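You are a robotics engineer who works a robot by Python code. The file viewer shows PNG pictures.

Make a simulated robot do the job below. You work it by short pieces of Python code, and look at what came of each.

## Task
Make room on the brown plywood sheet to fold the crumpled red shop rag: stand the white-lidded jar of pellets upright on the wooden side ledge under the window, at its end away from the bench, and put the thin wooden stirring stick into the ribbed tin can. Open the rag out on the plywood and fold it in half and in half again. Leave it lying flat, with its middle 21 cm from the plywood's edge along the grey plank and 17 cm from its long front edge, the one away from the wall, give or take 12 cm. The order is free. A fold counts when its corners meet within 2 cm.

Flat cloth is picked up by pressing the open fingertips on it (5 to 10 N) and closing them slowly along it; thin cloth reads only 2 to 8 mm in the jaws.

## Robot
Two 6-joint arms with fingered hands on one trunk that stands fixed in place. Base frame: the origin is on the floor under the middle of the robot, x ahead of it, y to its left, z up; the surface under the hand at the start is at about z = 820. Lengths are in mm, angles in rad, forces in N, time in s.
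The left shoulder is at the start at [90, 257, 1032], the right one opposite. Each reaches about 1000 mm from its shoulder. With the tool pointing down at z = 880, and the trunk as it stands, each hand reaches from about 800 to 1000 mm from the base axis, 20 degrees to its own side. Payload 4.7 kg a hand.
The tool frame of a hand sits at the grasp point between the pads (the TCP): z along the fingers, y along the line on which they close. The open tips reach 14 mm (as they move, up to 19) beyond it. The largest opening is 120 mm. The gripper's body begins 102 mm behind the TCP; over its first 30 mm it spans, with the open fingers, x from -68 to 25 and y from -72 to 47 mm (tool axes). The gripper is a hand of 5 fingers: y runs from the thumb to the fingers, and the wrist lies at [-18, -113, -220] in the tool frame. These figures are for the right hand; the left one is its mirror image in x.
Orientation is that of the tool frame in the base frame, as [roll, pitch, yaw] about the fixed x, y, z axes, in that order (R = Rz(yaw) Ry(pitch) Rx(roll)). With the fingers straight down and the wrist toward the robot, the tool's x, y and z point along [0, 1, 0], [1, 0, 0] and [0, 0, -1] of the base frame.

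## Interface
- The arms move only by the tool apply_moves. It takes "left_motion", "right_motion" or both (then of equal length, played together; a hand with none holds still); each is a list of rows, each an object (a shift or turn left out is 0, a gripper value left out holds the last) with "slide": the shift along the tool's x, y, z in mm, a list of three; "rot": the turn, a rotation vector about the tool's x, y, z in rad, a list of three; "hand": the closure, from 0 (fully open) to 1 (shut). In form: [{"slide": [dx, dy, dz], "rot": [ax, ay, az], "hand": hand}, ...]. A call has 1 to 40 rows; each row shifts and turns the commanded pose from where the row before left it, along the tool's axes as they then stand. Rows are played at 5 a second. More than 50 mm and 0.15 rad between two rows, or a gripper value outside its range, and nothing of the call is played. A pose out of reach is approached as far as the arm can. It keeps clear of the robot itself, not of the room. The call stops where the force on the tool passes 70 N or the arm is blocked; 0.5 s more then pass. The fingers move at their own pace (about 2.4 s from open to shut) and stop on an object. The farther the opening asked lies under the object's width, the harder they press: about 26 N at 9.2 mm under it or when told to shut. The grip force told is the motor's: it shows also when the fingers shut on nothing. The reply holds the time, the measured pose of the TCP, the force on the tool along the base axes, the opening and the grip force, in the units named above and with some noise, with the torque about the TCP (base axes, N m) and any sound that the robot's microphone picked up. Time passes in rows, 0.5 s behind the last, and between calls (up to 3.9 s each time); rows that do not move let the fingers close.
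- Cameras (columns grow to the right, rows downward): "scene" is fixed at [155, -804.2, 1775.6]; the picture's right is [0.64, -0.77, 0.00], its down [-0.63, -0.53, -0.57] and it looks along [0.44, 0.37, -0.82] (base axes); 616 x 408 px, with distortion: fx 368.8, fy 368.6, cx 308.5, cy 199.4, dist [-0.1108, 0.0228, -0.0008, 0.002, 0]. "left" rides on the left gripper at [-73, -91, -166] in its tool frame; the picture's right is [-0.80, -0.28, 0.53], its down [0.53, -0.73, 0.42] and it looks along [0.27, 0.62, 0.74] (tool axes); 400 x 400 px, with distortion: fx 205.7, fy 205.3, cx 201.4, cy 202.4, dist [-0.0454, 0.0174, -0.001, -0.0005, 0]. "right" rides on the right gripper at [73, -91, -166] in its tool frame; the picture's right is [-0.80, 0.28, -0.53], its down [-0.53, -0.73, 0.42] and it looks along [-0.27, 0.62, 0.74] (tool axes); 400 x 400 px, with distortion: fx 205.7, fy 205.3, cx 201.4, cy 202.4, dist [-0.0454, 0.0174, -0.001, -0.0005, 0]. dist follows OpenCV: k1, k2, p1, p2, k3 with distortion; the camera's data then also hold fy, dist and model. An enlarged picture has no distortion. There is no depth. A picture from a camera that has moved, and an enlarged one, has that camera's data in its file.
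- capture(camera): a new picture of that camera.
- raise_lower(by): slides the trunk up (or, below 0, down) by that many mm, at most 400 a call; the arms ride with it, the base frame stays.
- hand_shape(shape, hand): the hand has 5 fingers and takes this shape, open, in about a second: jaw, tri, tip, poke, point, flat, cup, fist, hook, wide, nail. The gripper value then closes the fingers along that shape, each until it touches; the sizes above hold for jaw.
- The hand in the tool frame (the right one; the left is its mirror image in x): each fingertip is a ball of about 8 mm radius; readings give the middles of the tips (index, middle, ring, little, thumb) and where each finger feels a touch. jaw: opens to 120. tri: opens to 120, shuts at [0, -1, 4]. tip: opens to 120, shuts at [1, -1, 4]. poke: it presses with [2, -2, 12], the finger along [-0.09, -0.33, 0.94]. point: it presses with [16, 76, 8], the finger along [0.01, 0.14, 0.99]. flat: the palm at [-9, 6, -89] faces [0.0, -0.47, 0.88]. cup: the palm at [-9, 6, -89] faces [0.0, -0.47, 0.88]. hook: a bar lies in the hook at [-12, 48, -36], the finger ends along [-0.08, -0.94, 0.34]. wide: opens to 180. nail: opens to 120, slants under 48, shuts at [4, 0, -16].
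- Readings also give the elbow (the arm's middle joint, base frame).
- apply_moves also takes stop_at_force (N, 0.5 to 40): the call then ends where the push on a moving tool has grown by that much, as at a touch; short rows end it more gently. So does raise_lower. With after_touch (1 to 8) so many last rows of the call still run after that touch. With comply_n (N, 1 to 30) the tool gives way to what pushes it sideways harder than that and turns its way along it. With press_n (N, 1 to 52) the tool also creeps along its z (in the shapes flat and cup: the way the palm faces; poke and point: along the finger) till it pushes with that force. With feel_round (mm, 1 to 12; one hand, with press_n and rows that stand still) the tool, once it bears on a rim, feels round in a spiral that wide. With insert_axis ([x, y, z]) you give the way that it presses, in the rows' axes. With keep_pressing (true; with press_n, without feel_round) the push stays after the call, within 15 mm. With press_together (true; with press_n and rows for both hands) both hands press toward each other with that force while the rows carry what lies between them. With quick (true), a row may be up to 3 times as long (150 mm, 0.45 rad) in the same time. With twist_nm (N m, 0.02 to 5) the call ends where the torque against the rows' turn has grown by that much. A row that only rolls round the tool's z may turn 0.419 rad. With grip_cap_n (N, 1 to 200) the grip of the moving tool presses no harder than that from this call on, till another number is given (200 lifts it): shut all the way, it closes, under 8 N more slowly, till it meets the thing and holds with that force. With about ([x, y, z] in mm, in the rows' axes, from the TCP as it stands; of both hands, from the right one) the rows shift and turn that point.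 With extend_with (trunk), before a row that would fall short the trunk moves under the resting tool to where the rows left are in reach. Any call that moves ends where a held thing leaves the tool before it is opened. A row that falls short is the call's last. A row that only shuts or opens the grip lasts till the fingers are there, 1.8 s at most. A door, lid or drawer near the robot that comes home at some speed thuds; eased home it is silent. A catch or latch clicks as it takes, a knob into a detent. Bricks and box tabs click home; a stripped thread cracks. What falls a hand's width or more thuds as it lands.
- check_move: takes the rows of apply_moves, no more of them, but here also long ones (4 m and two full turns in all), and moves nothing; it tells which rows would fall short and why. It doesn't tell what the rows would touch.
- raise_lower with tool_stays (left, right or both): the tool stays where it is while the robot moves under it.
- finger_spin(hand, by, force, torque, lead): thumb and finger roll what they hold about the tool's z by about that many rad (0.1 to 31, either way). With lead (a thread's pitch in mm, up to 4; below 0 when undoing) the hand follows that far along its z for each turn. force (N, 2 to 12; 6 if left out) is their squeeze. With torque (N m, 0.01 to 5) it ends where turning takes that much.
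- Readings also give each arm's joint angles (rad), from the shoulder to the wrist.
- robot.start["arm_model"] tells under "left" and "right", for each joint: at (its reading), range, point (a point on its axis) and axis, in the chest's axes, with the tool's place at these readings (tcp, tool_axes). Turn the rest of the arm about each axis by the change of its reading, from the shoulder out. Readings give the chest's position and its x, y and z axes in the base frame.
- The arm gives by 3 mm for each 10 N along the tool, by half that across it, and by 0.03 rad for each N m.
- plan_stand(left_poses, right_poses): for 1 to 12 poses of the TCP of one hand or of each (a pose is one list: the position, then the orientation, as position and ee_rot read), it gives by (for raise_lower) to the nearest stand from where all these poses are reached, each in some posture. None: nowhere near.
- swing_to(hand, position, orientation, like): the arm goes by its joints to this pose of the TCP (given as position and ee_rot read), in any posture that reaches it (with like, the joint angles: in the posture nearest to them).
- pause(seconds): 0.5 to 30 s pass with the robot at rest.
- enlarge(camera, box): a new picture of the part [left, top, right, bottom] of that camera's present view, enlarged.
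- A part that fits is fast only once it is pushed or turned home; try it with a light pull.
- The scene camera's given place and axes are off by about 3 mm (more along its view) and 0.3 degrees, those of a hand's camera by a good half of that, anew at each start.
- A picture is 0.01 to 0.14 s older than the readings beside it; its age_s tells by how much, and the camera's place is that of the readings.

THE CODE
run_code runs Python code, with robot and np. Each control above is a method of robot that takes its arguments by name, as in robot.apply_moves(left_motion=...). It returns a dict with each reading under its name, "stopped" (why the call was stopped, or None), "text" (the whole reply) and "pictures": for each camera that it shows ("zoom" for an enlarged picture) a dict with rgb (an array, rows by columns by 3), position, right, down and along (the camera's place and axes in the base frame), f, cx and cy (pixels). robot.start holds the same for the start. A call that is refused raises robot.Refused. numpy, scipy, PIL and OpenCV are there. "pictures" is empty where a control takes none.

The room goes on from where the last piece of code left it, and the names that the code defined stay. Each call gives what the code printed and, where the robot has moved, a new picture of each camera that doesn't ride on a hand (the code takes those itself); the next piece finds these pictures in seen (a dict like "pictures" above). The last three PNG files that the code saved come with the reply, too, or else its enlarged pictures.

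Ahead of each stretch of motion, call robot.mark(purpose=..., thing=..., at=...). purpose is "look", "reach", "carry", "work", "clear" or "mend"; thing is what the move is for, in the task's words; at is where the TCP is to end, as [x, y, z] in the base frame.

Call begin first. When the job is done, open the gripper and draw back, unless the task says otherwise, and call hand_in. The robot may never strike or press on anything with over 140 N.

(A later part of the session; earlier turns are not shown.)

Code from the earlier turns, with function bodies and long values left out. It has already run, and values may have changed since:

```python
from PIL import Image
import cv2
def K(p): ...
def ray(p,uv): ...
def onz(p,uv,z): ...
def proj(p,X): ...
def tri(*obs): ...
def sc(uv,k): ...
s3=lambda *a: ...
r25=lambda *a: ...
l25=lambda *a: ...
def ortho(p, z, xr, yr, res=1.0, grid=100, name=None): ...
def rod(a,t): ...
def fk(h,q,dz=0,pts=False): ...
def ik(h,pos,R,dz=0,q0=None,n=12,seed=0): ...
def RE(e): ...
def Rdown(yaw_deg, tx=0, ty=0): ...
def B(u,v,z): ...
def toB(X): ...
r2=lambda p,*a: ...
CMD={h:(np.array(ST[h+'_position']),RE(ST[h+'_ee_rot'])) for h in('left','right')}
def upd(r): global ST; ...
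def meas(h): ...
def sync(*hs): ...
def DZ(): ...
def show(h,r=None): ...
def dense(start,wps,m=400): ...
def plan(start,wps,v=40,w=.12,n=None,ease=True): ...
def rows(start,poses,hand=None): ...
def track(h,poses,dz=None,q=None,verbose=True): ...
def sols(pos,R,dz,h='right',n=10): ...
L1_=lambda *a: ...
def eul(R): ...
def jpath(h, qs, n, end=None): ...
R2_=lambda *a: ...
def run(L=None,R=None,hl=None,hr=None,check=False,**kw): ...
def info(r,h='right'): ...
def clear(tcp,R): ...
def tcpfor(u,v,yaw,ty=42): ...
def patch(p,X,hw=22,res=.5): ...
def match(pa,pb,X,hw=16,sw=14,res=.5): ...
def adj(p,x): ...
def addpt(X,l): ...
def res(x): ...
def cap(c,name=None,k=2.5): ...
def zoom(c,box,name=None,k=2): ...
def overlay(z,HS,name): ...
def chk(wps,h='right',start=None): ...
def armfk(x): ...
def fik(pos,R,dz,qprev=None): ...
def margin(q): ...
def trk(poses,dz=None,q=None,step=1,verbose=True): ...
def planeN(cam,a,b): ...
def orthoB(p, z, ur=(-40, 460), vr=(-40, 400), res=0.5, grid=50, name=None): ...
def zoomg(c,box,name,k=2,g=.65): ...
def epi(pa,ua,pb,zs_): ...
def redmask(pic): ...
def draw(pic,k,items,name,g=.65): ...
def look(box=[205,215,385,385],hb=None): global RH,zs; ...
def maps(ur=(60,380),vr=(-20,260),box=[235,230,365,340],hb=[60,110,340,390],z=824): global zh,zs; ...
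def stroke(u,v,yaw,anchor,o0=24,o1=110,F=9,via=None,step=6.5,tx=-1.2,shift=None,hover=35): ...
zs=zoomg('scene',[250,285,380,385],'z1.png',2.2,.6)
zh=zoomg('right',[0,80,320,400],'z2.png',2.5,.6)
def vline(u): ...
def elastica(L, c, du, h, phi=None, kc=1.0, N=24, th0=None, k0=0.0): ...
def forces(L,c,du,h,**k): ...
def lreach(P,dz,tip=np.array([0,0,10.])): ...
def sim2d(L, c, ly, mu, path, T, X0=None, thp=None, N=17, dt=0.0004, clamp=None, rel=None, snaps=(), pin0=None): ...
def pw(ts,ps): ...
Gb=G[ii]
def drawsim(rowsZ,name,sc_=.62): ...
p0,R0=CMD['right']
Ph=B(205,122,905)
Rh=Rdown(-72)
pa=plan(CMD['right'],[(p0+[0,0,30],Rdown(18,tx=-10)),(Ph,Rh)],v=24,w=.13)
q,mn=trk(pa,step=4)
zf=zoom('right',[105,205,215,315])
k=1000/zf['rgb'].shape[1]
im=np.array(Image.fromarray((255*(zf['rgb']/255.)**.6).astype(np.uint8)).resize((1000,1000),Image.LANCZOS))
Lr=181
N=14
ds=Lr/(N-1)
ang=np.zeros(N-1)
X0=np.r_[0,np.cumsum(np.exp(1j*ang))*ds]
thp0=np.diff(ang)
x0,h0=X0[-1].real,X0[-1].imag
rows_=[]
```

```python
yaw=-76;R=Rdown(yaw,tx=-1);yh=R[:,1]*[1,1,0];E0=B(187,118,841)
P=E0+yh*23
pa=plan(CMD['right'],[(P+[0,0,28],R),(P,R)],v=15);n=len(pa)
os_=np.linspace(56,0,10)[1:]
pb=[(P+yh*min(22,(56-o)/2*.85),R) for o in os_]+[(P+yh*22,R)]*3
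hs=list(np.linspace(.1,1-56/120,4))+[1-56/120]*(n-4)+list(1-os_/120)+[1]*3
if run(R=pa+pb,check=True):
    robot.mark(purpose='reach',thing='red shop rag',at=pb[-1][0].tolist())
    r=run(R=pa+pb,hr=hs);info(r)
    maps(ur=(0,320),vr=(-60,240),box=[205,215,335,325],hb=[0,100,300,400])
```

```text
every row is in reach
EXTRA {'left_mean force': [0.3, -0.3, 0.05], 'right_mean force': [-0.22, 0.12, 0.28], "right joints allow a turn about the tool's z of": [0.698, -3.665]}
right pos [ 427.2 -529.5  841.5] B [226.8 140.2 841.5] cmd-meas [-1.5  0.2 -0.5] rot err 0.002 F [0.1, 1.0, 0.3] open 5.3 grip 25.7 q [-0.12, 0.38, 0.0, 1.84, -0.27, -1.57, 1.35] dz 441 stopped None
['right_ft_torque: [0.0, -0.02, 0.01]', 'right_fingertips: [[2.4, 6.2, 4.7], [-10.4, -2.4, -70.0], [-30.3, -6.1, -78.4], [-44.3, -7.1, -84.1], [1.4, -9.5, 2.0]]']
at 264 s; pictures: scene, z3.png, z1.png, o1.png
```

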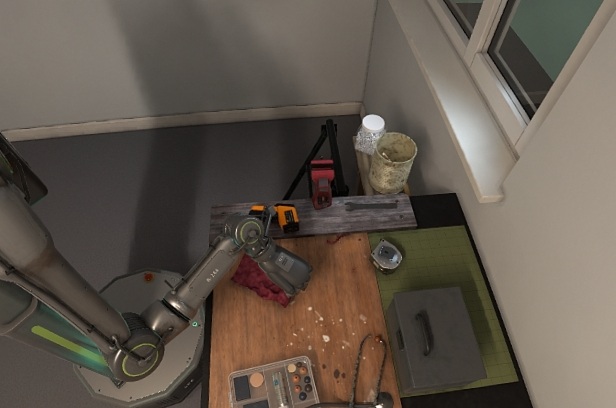

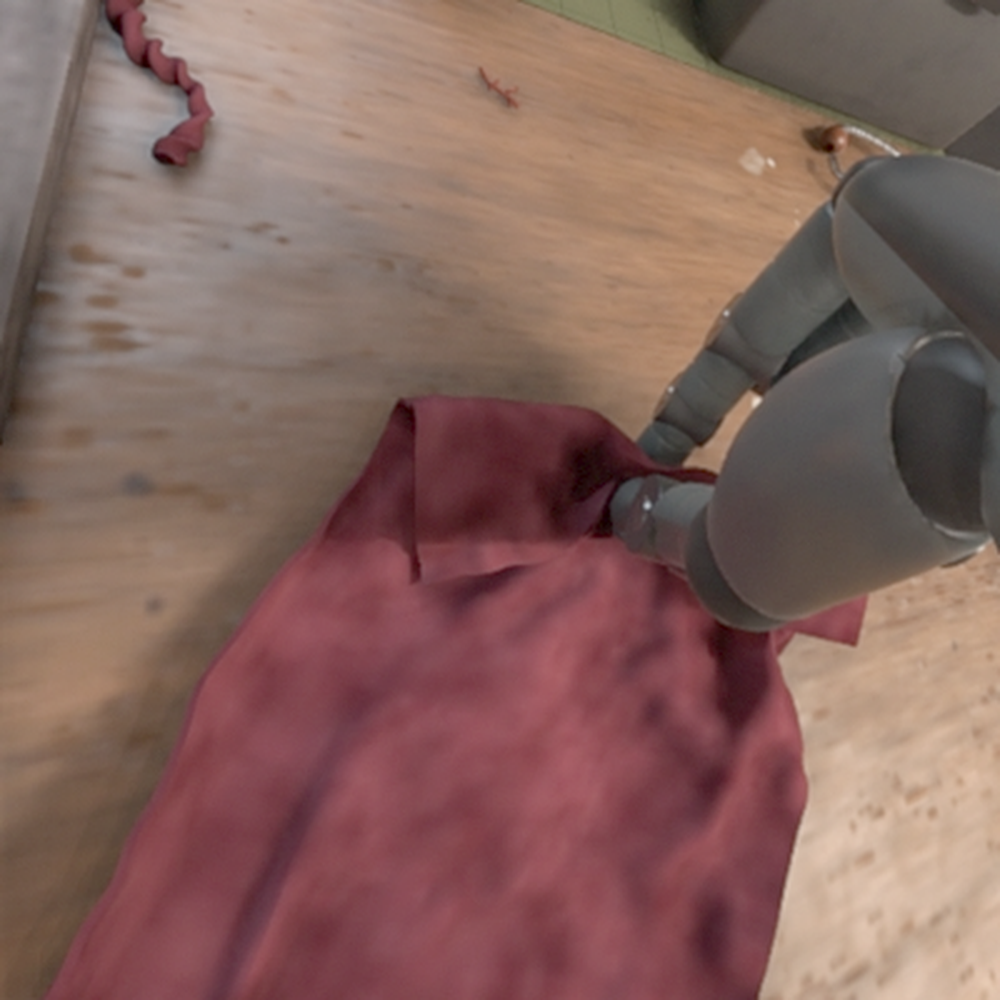

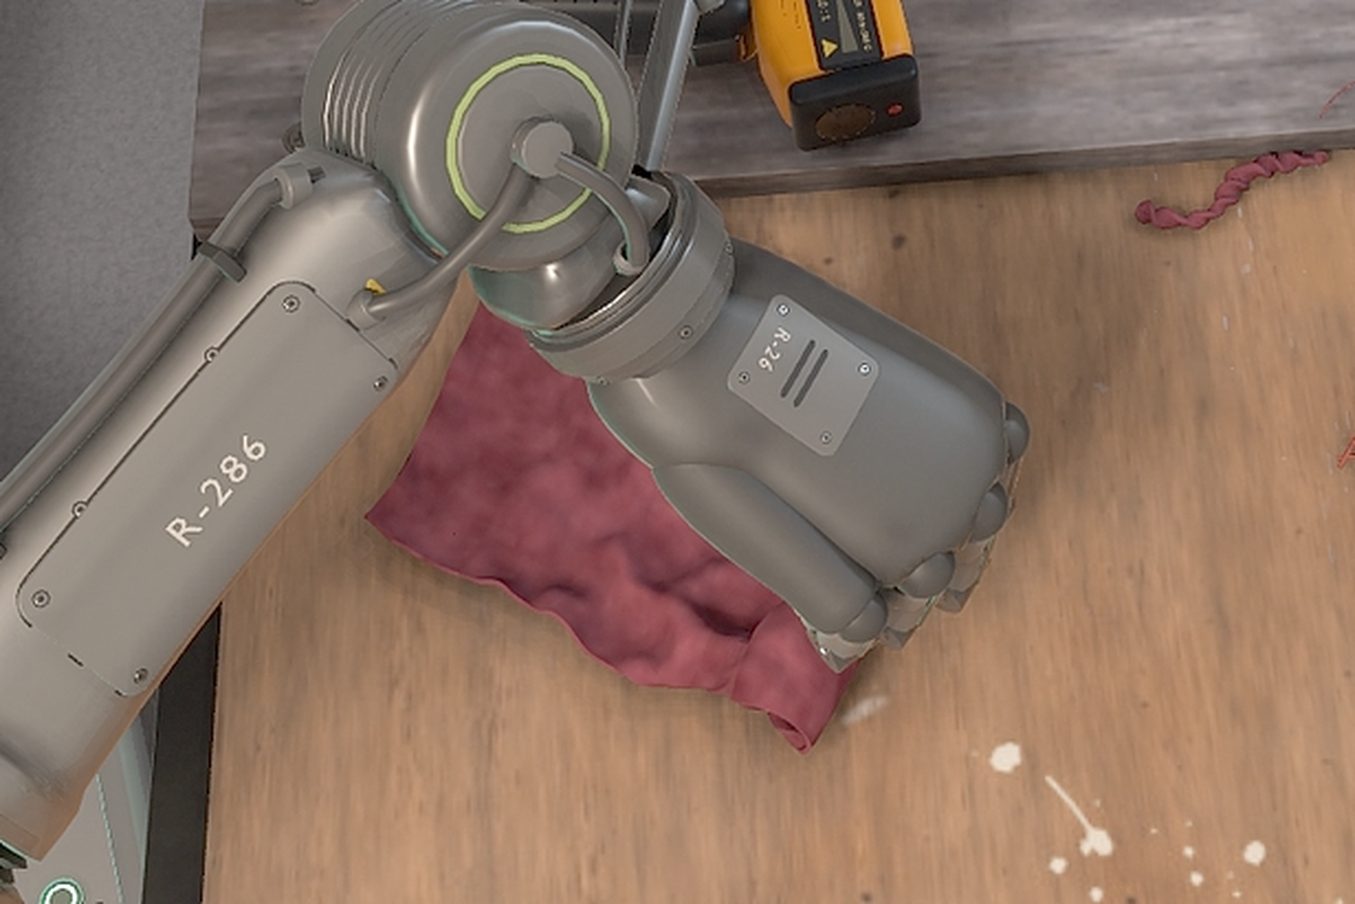

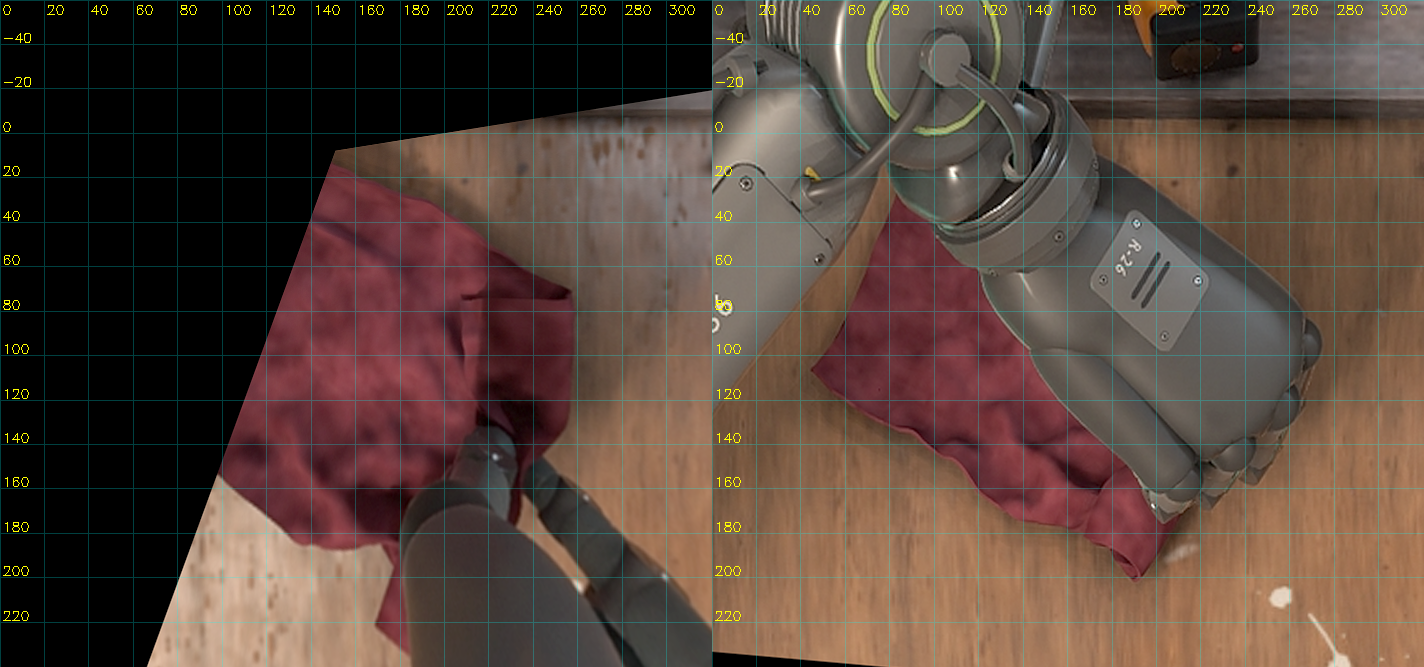

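```python
w=[(B(230,140,858),Rdown(-70,tx=-1)),(B(226,132,862),Rdown(-45,tx=-1)),(B(196,122,860),Rdown(0,tx=-1)),(B(142,128,854),Rdown(35,tx=-1)),(B(116,142,848),Rdown(53,tx=-1))]
pa=plan(CMD['right'],w,v=14,w=.08)
q,mn=trk(pa,step=6);print(mn,len(pa))
if run(R=pa,check=True):
    robot.mark(purpose='carry',thing='red shop rag',at=w[-1][0].tolist())
    r=run(R=pa,hr=1)
    maps(ur=(0,320),vr=(60,380),box=[205,250,345,390],hb=[0,100,300,400])
```

```text
[ 426.7 -530.   845.6] e0 mg0.45 jump0.02 [-0.11, 0.4, 1.84, -0.25, -1.56, 1.33] el [  52. -432. 1048.]
[ 432.4 -525.2  861.9] e0 mg0.59 jump0.06 [-0.2, 0.49, 1.92, -0.06, -1.32, 1.01] el [  16. -467. 1068.]
[ 428.4 -511.2  861.4] e0 mg0.59 jump0.08 [-0.27, 0.59, 1.92, 0.22, -1.04, 0.61] el [ -13. -502. 1094.]
[ 416.  -491.7  859.7] e0 mg0.63 jump0.10 [-0.3, 0.67, 1.88, 0.62, -0.86, 0.05] el [ -25. -531. 1119.]
[ 382.5 -464.3  855.1] e0 mg0.67 jump0.10 [-0.33, 0.72, 1.84, 1.05, -0.88, -0.59] el [ -32. -545. 1133.]
[ 347.6 -452.4  848. ] e0 mg0.73 jump0.03 [-0.32, 0.74, 1.79, 1.3, -1.04, -1.08] el [ -28. -552. 1138.]
0.4469322028374674 31
every row is in reach
EXTRA {"right joints allow a turn about the tool's z of": [2.793, -1.396]}
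right pos [ 347.5 -451.2  847.9] B [115.  141.2 847.9] cmd-meas [ 0.1 -1.2  0.1] rot err 0.006 F [0.8, 0.8, -1.0] open 4.4 grip 26.3 q [-0.33, 0.74, 0.0, 1.81, 1.29, -1.03, -1.06] dz 440 stopped None
at 271 s; pictures: scene, z3.png, z1.png, o1.png
```

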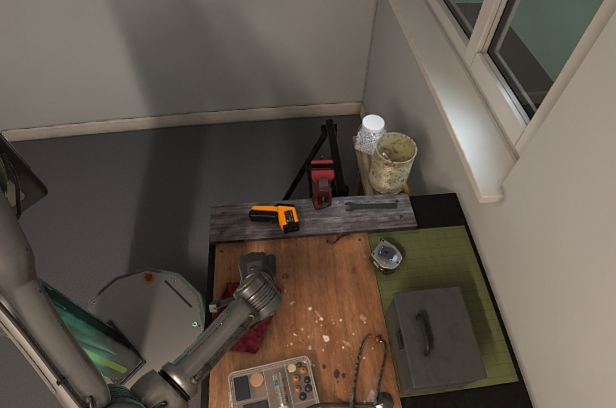

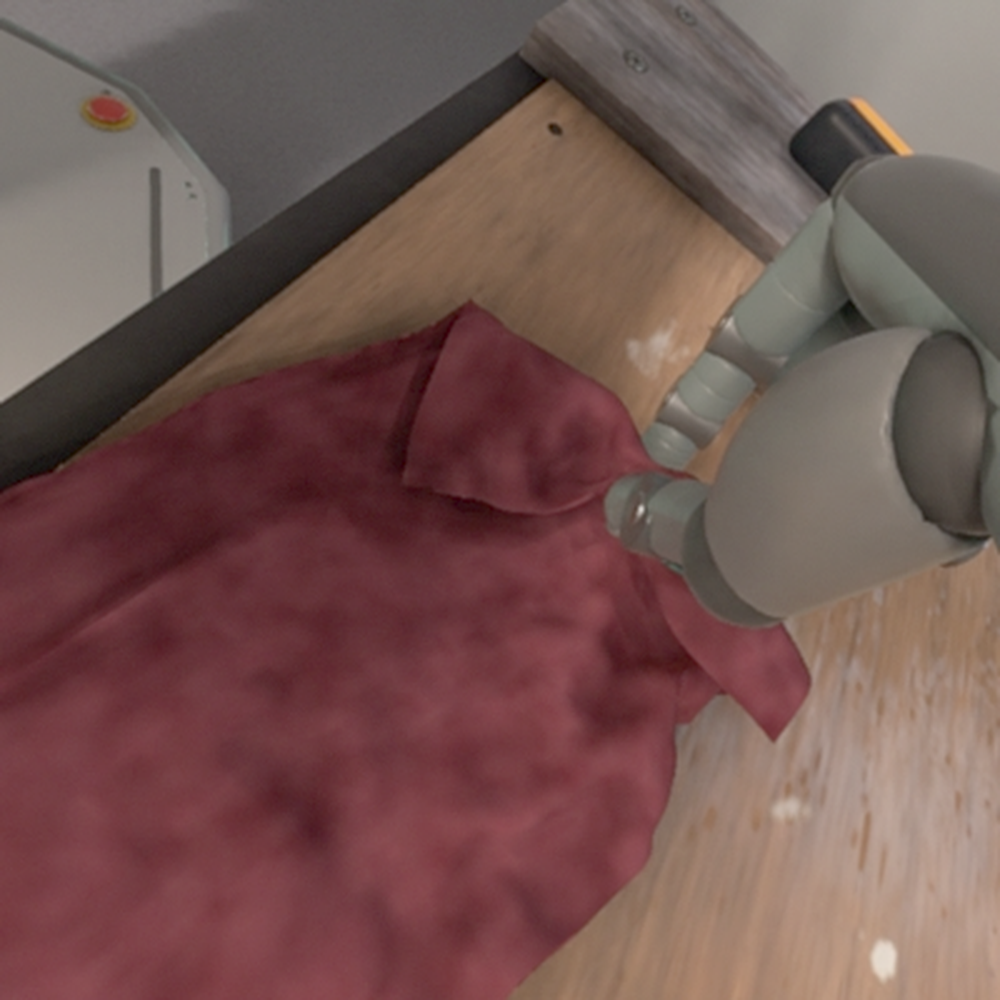

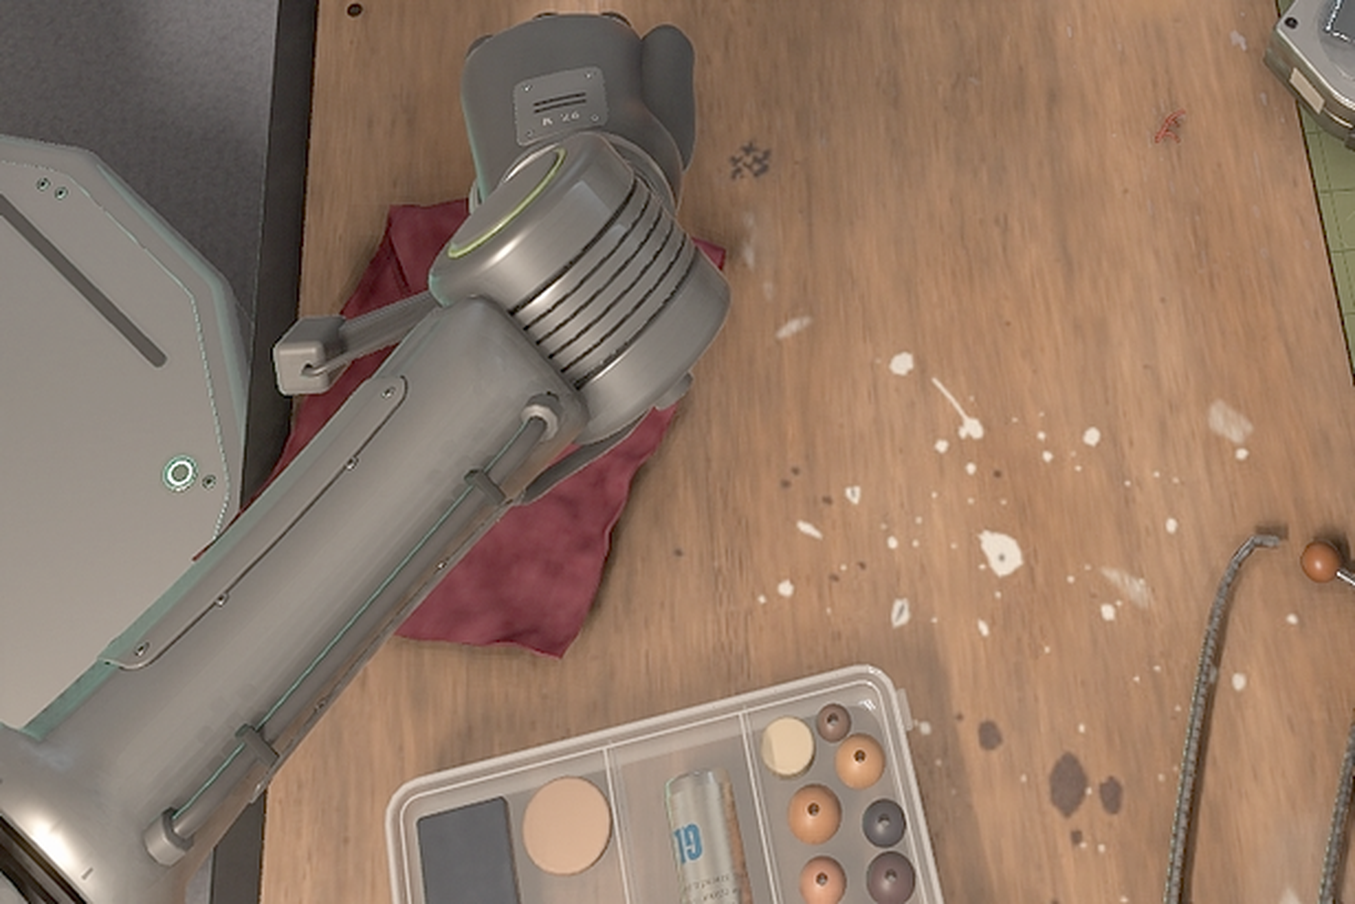

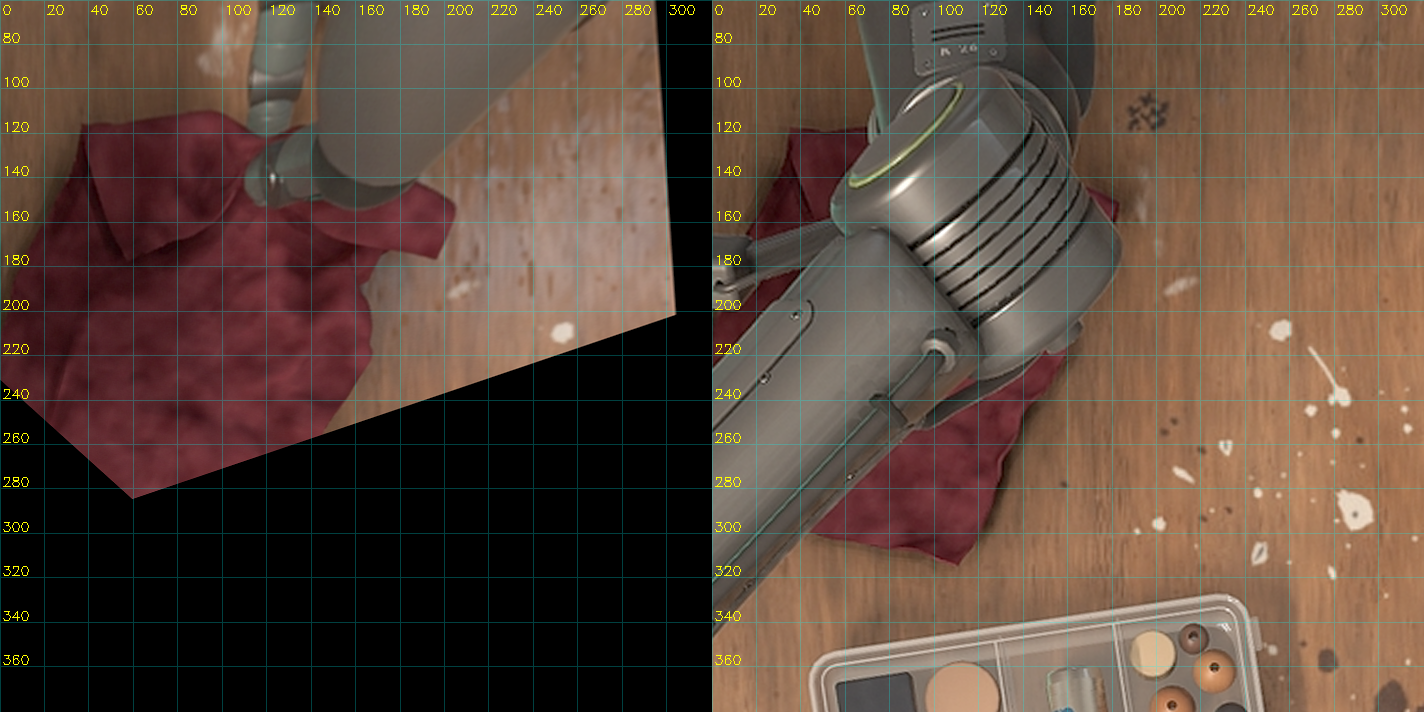

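```python
w=[(B(119,143,848),Rdown(88,tx=-1))]
pa=plan(CMD['right'],w,v=14,w=.08)
q,mn=trk(pa,step=6);print(mn,len(pa))
if run(R=pa,check=True):
    robot.mark(purpose='carry',thing='red shop rag',at=w[-1][0].tolist())
    r=run(R=pa,hr=1)
    maps(ur=(0,320),vr=(60,380),box=[205,250,345,390],hb=[0,100,300,400])
```

```text
[ 347.7 -452.6  848. ] e0 mg0.73 jump0.04 [-0.32, 0.74, 1.78, 1.31, -1.06, -1.1] el [ -26. -553. 1137.]
[ 348.7 -454.5  848. ] e0 mg0.65 jump0.06 [-0.2, 0.74, 1.67, 1.4, -1.36, -1.49] el [  23. -554. 1128.]
[ 349.  -455.3  848. ] e0 mg0.53 jump0.02 [-0.15, 0.72, 1.63, 1.39, -1.47, -1.61] el [  41. -550. 1122.]
0.5325806702003157 10
every row is in reach
EXTRA {"right joints allow a turn about the tool's z of": [3.491, -0.698]}
right pos [ 350.  -452.8  847.8] B [117.9 140.6 847.8] cmd-meas [-1.  -2.5  0.2] rot err 0.004 F [-0.5, -0.8, 0.0] open 4.4 grip 26.2 q [-0.16, 0.72, 0.0, 1.66, 1.38, -1.47, -1.59] dz 440 stopped None
at 273 s; pictures: scene, z3.png, z1.png, o1.png
```

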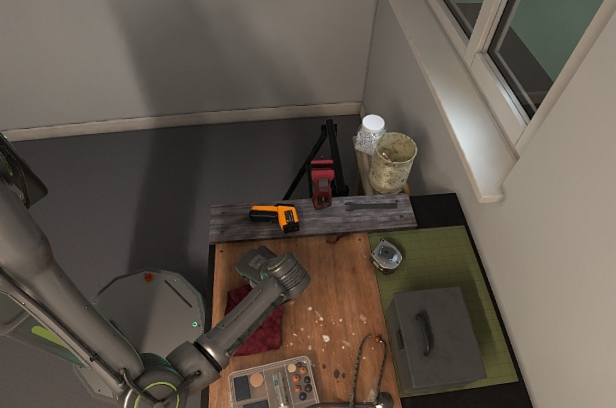

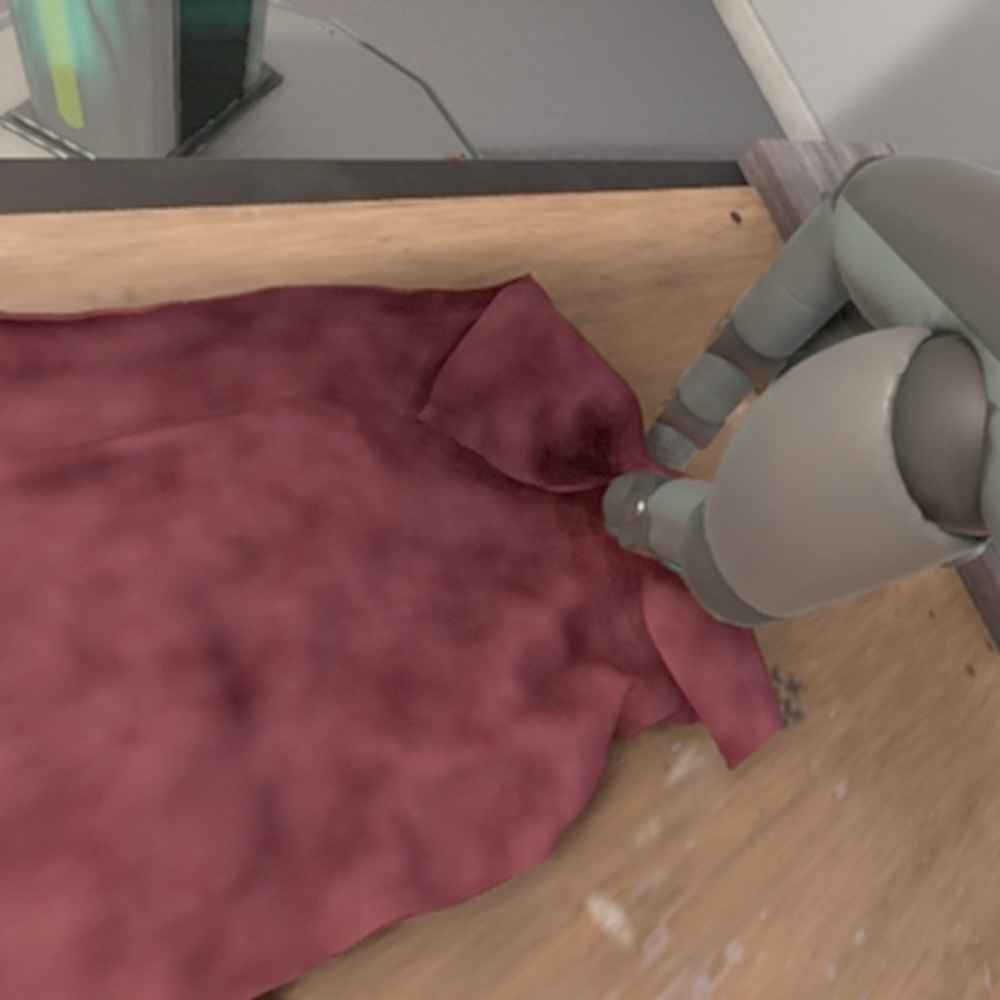

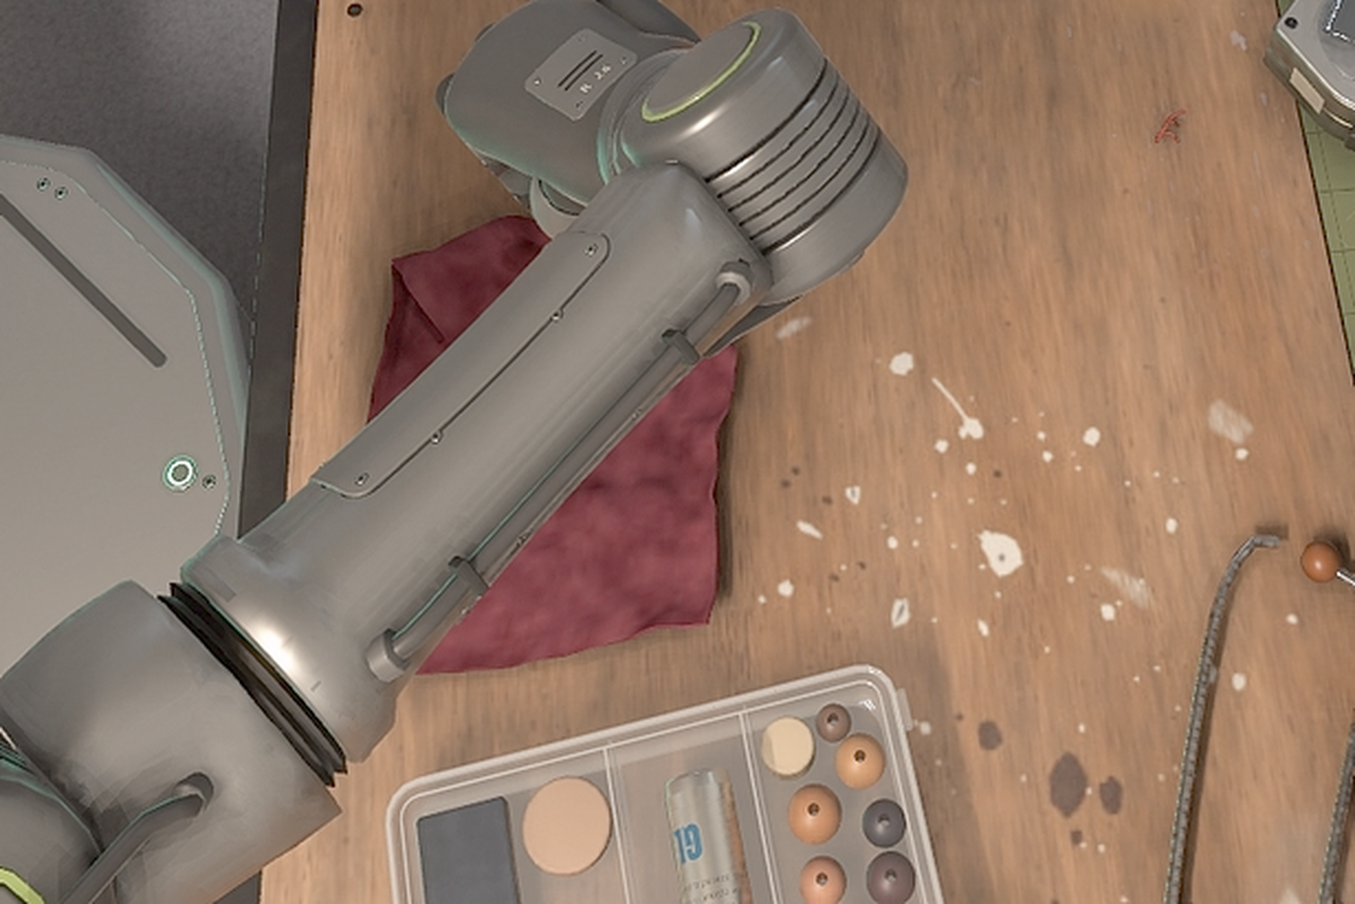

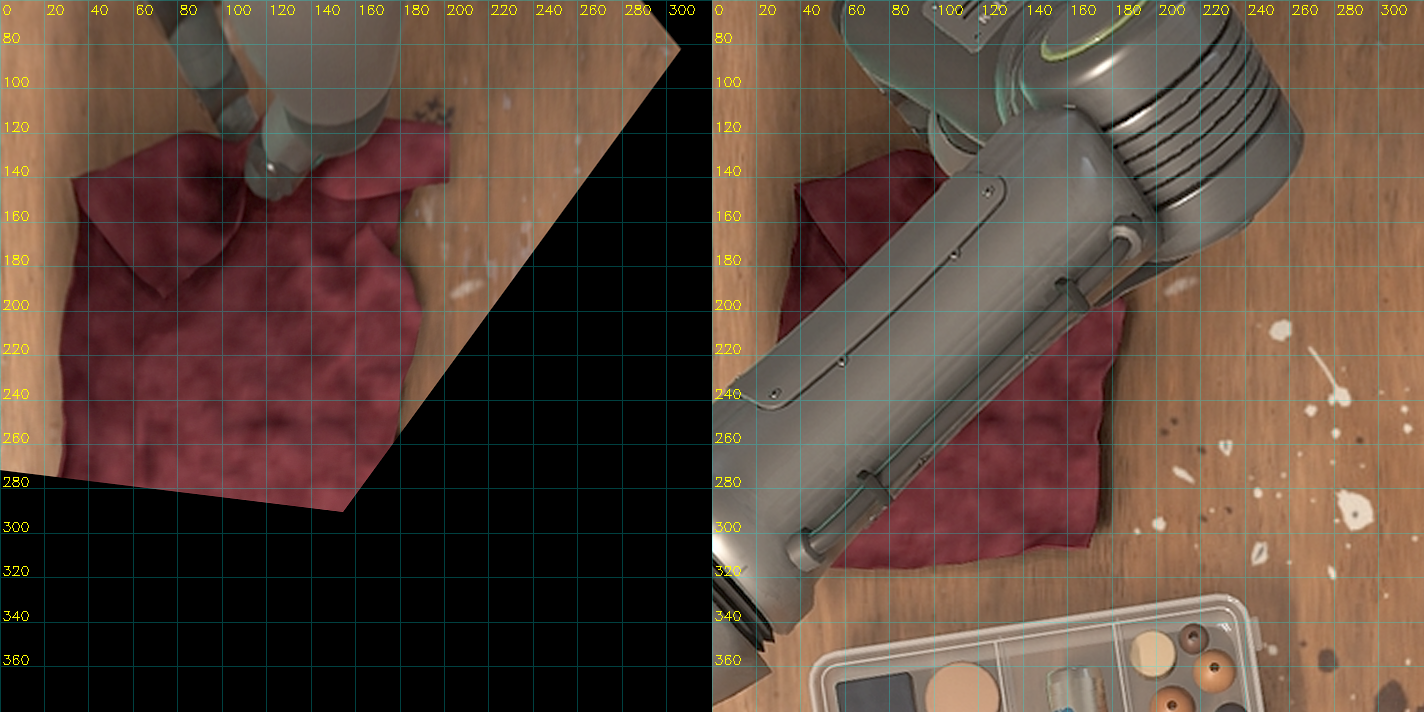

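```python
p0,R0=CMD['right']
Ph=B(112,205,895);Rh=Rdown(55)
pa=[(p0-[0,0,2],R0),(p0-[0,0,4],R0),(p0-[0,0,2],R0)]+plan((p0-[0,0,2],R0),[(p0+[0,0,36],R0),(Ph,Rh)],v=22,w=.12)
if run(R=pa,check=True):
    robot.mark(purpose='clear',thing='red shop rag',at=Ph.tolist())
    n=len(pa);r=run(R=pa,hr=[.85,.75,.7]+list(np.linspace(.7,.1,n-3)))
    r=upd(robot.hand_shape(shape='jaw',hand='right'))
    maps(ur=(0,320),vr=(60,380),box=[205,250,345,390],hb=[0,100,300,400])
```

```text
every row is in reach
EXTRA {"right joints allow a turn about the tool's z of": [2.618, -1.396]}
right pos [ 302.7 -493.   892.5] B [112.9 202.4 892.5] cmd-meas [-2.5 -1.2  2.5] rot err 0.009 F [0.9, 0.1, 0.3] open 73.8 grip 0.0 q [-0.46, 0.95, 0.0, 1.89, 1.48, -0.93, -1.09] dz 440 stopped None
at 278 s; pictures: scene, z3.png, z1.png, o1.png
```

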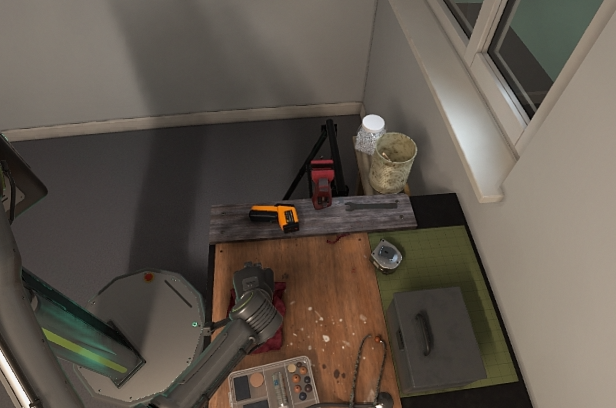

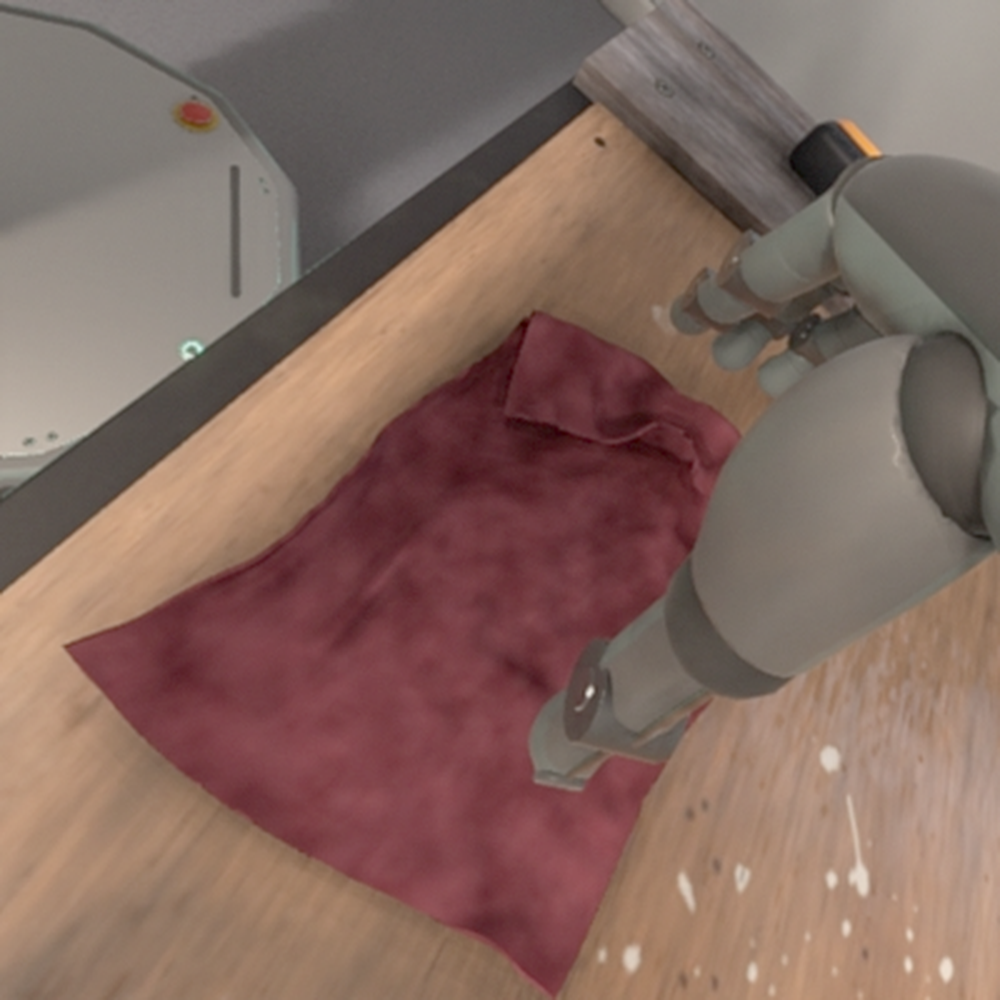

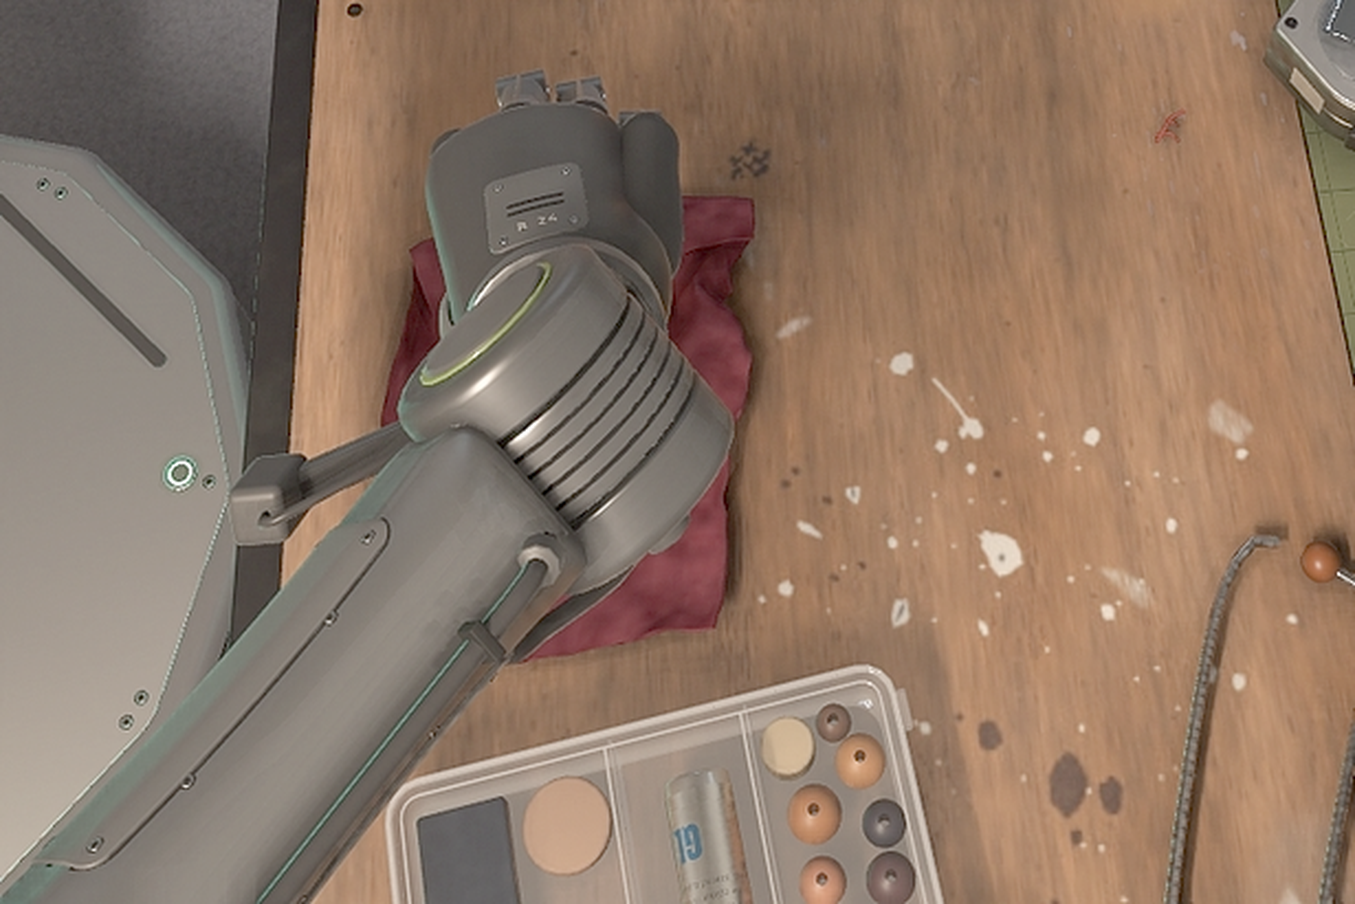

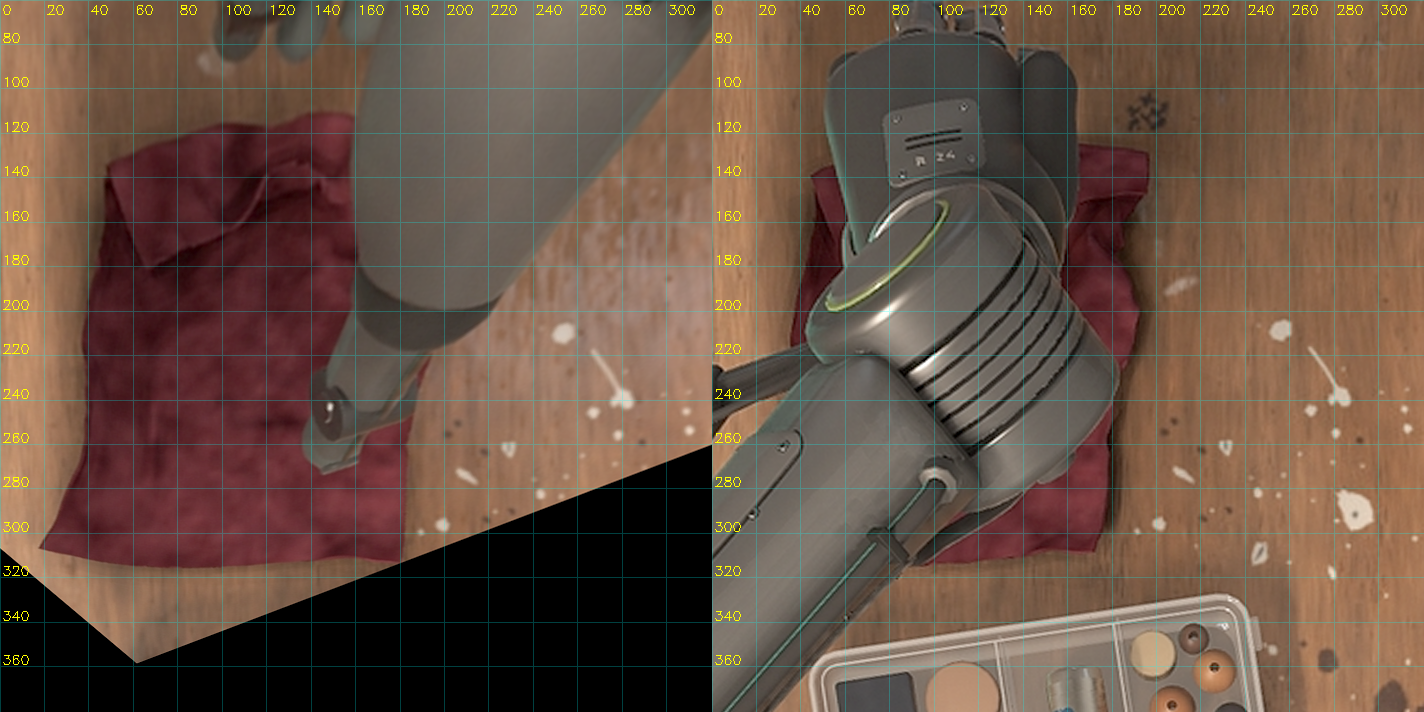

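```python
def stroke2(u,v,yaw,anchor,to=None,o0=14,o1=118,F=14,via=None,step=6.5,tx=-1.8,hover=35,z=838,extra=0):
    R=Rdown(yaw,tx=tx);P=B(u,v,z)
    path=plan(CMD['right'],(via or [])+[(P+[0,0,hover],R),(P,R)],v=24)
    if not run(R=path,check=True): return
    r=run(R=path,hr=1-o0/120)
    if r['stopped'] or r['short']: return r
    p0,R0_=CMD['right'];ps=[(p0,R0_)]*4;hs=[1-o0/120]*4
    if to is not None:
        p1=B(to[0],to[1],p0[2]);R1=Rdown(to[2],tx=tx);s=plan((p0,R0_),[(p1,R1)],v=11,w=.07);ps+=s;hs+=[hs[0]]*len(s);p0,R0_=p1,R1
    n=int((o1-o0)/step);os=np.linspace(o0,o1,n+1)[1:]
    sg={'thumb':1,'fingers':-1,'none':0}[anchor];yh=R0_[:,1]*[1,1,0]
    ps+=[(p0+sg*(o-o0)/2*yh,R0_) for o in os];hs+=list(1-os/120)
    r=run(R=ps,hr=hs,press_n=F);info(r);return r
M1=dict(ur=(0,320),vr=(40,380),box=[205,250,345,390],hb=[0,100,300,400])
sync('right')
robot.mark(purpose='mend',thing='red shop rag',at=B(98,177,834).tolist())
r=stroke2(80,203,48,'thumb',to=(109,230,57))
maps(**M1)
```

```text
every row is in reach
EXTRA {"right joints allow a turn about the tool's z of": [2.793, -1.571]}
right pos [ 277.9 -469.3  840.6] B [ 78.6 203.2 840.6] cmd-meas [ 1.1 -0.8 -2.6] rot err 0.003 F [0.0, -0.7, 0.8] open 18.0 grip 8.7 q [-0.52, 0.79, 0.0, 1.85, 1.37, -0.86, -1.1] dz 442 stopped None
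EXTRA {"right joints allow a turn about the tool's z of": [2.967, -1.396]}
right pos [ 306.7 -465.8  840.4] B [ 96.5 180.4 840.4] cmd-meas [0. 0. 0.] rot err 0.000 F [0.6, -0.2, -0.4] open 83.9 grip 0.3 q [-0.41, 0.78, 0.0, 1.79, 1.4, -1.01, -1.22] dz 442 stopped None
['right_ft_torque: [0.01, 0.04, -0.03]', 'right_fingertips: [[6.8, 51.2, 4.7], [-12.8, 50.8, 4.9], [-33.0, 50.6, 0.9], [-51.2, 53.3, -14.4], [-0.4, -50.8, 3.5]]']
at 286 s; pictures: scene, z3.png, z1.png, o1.png
```

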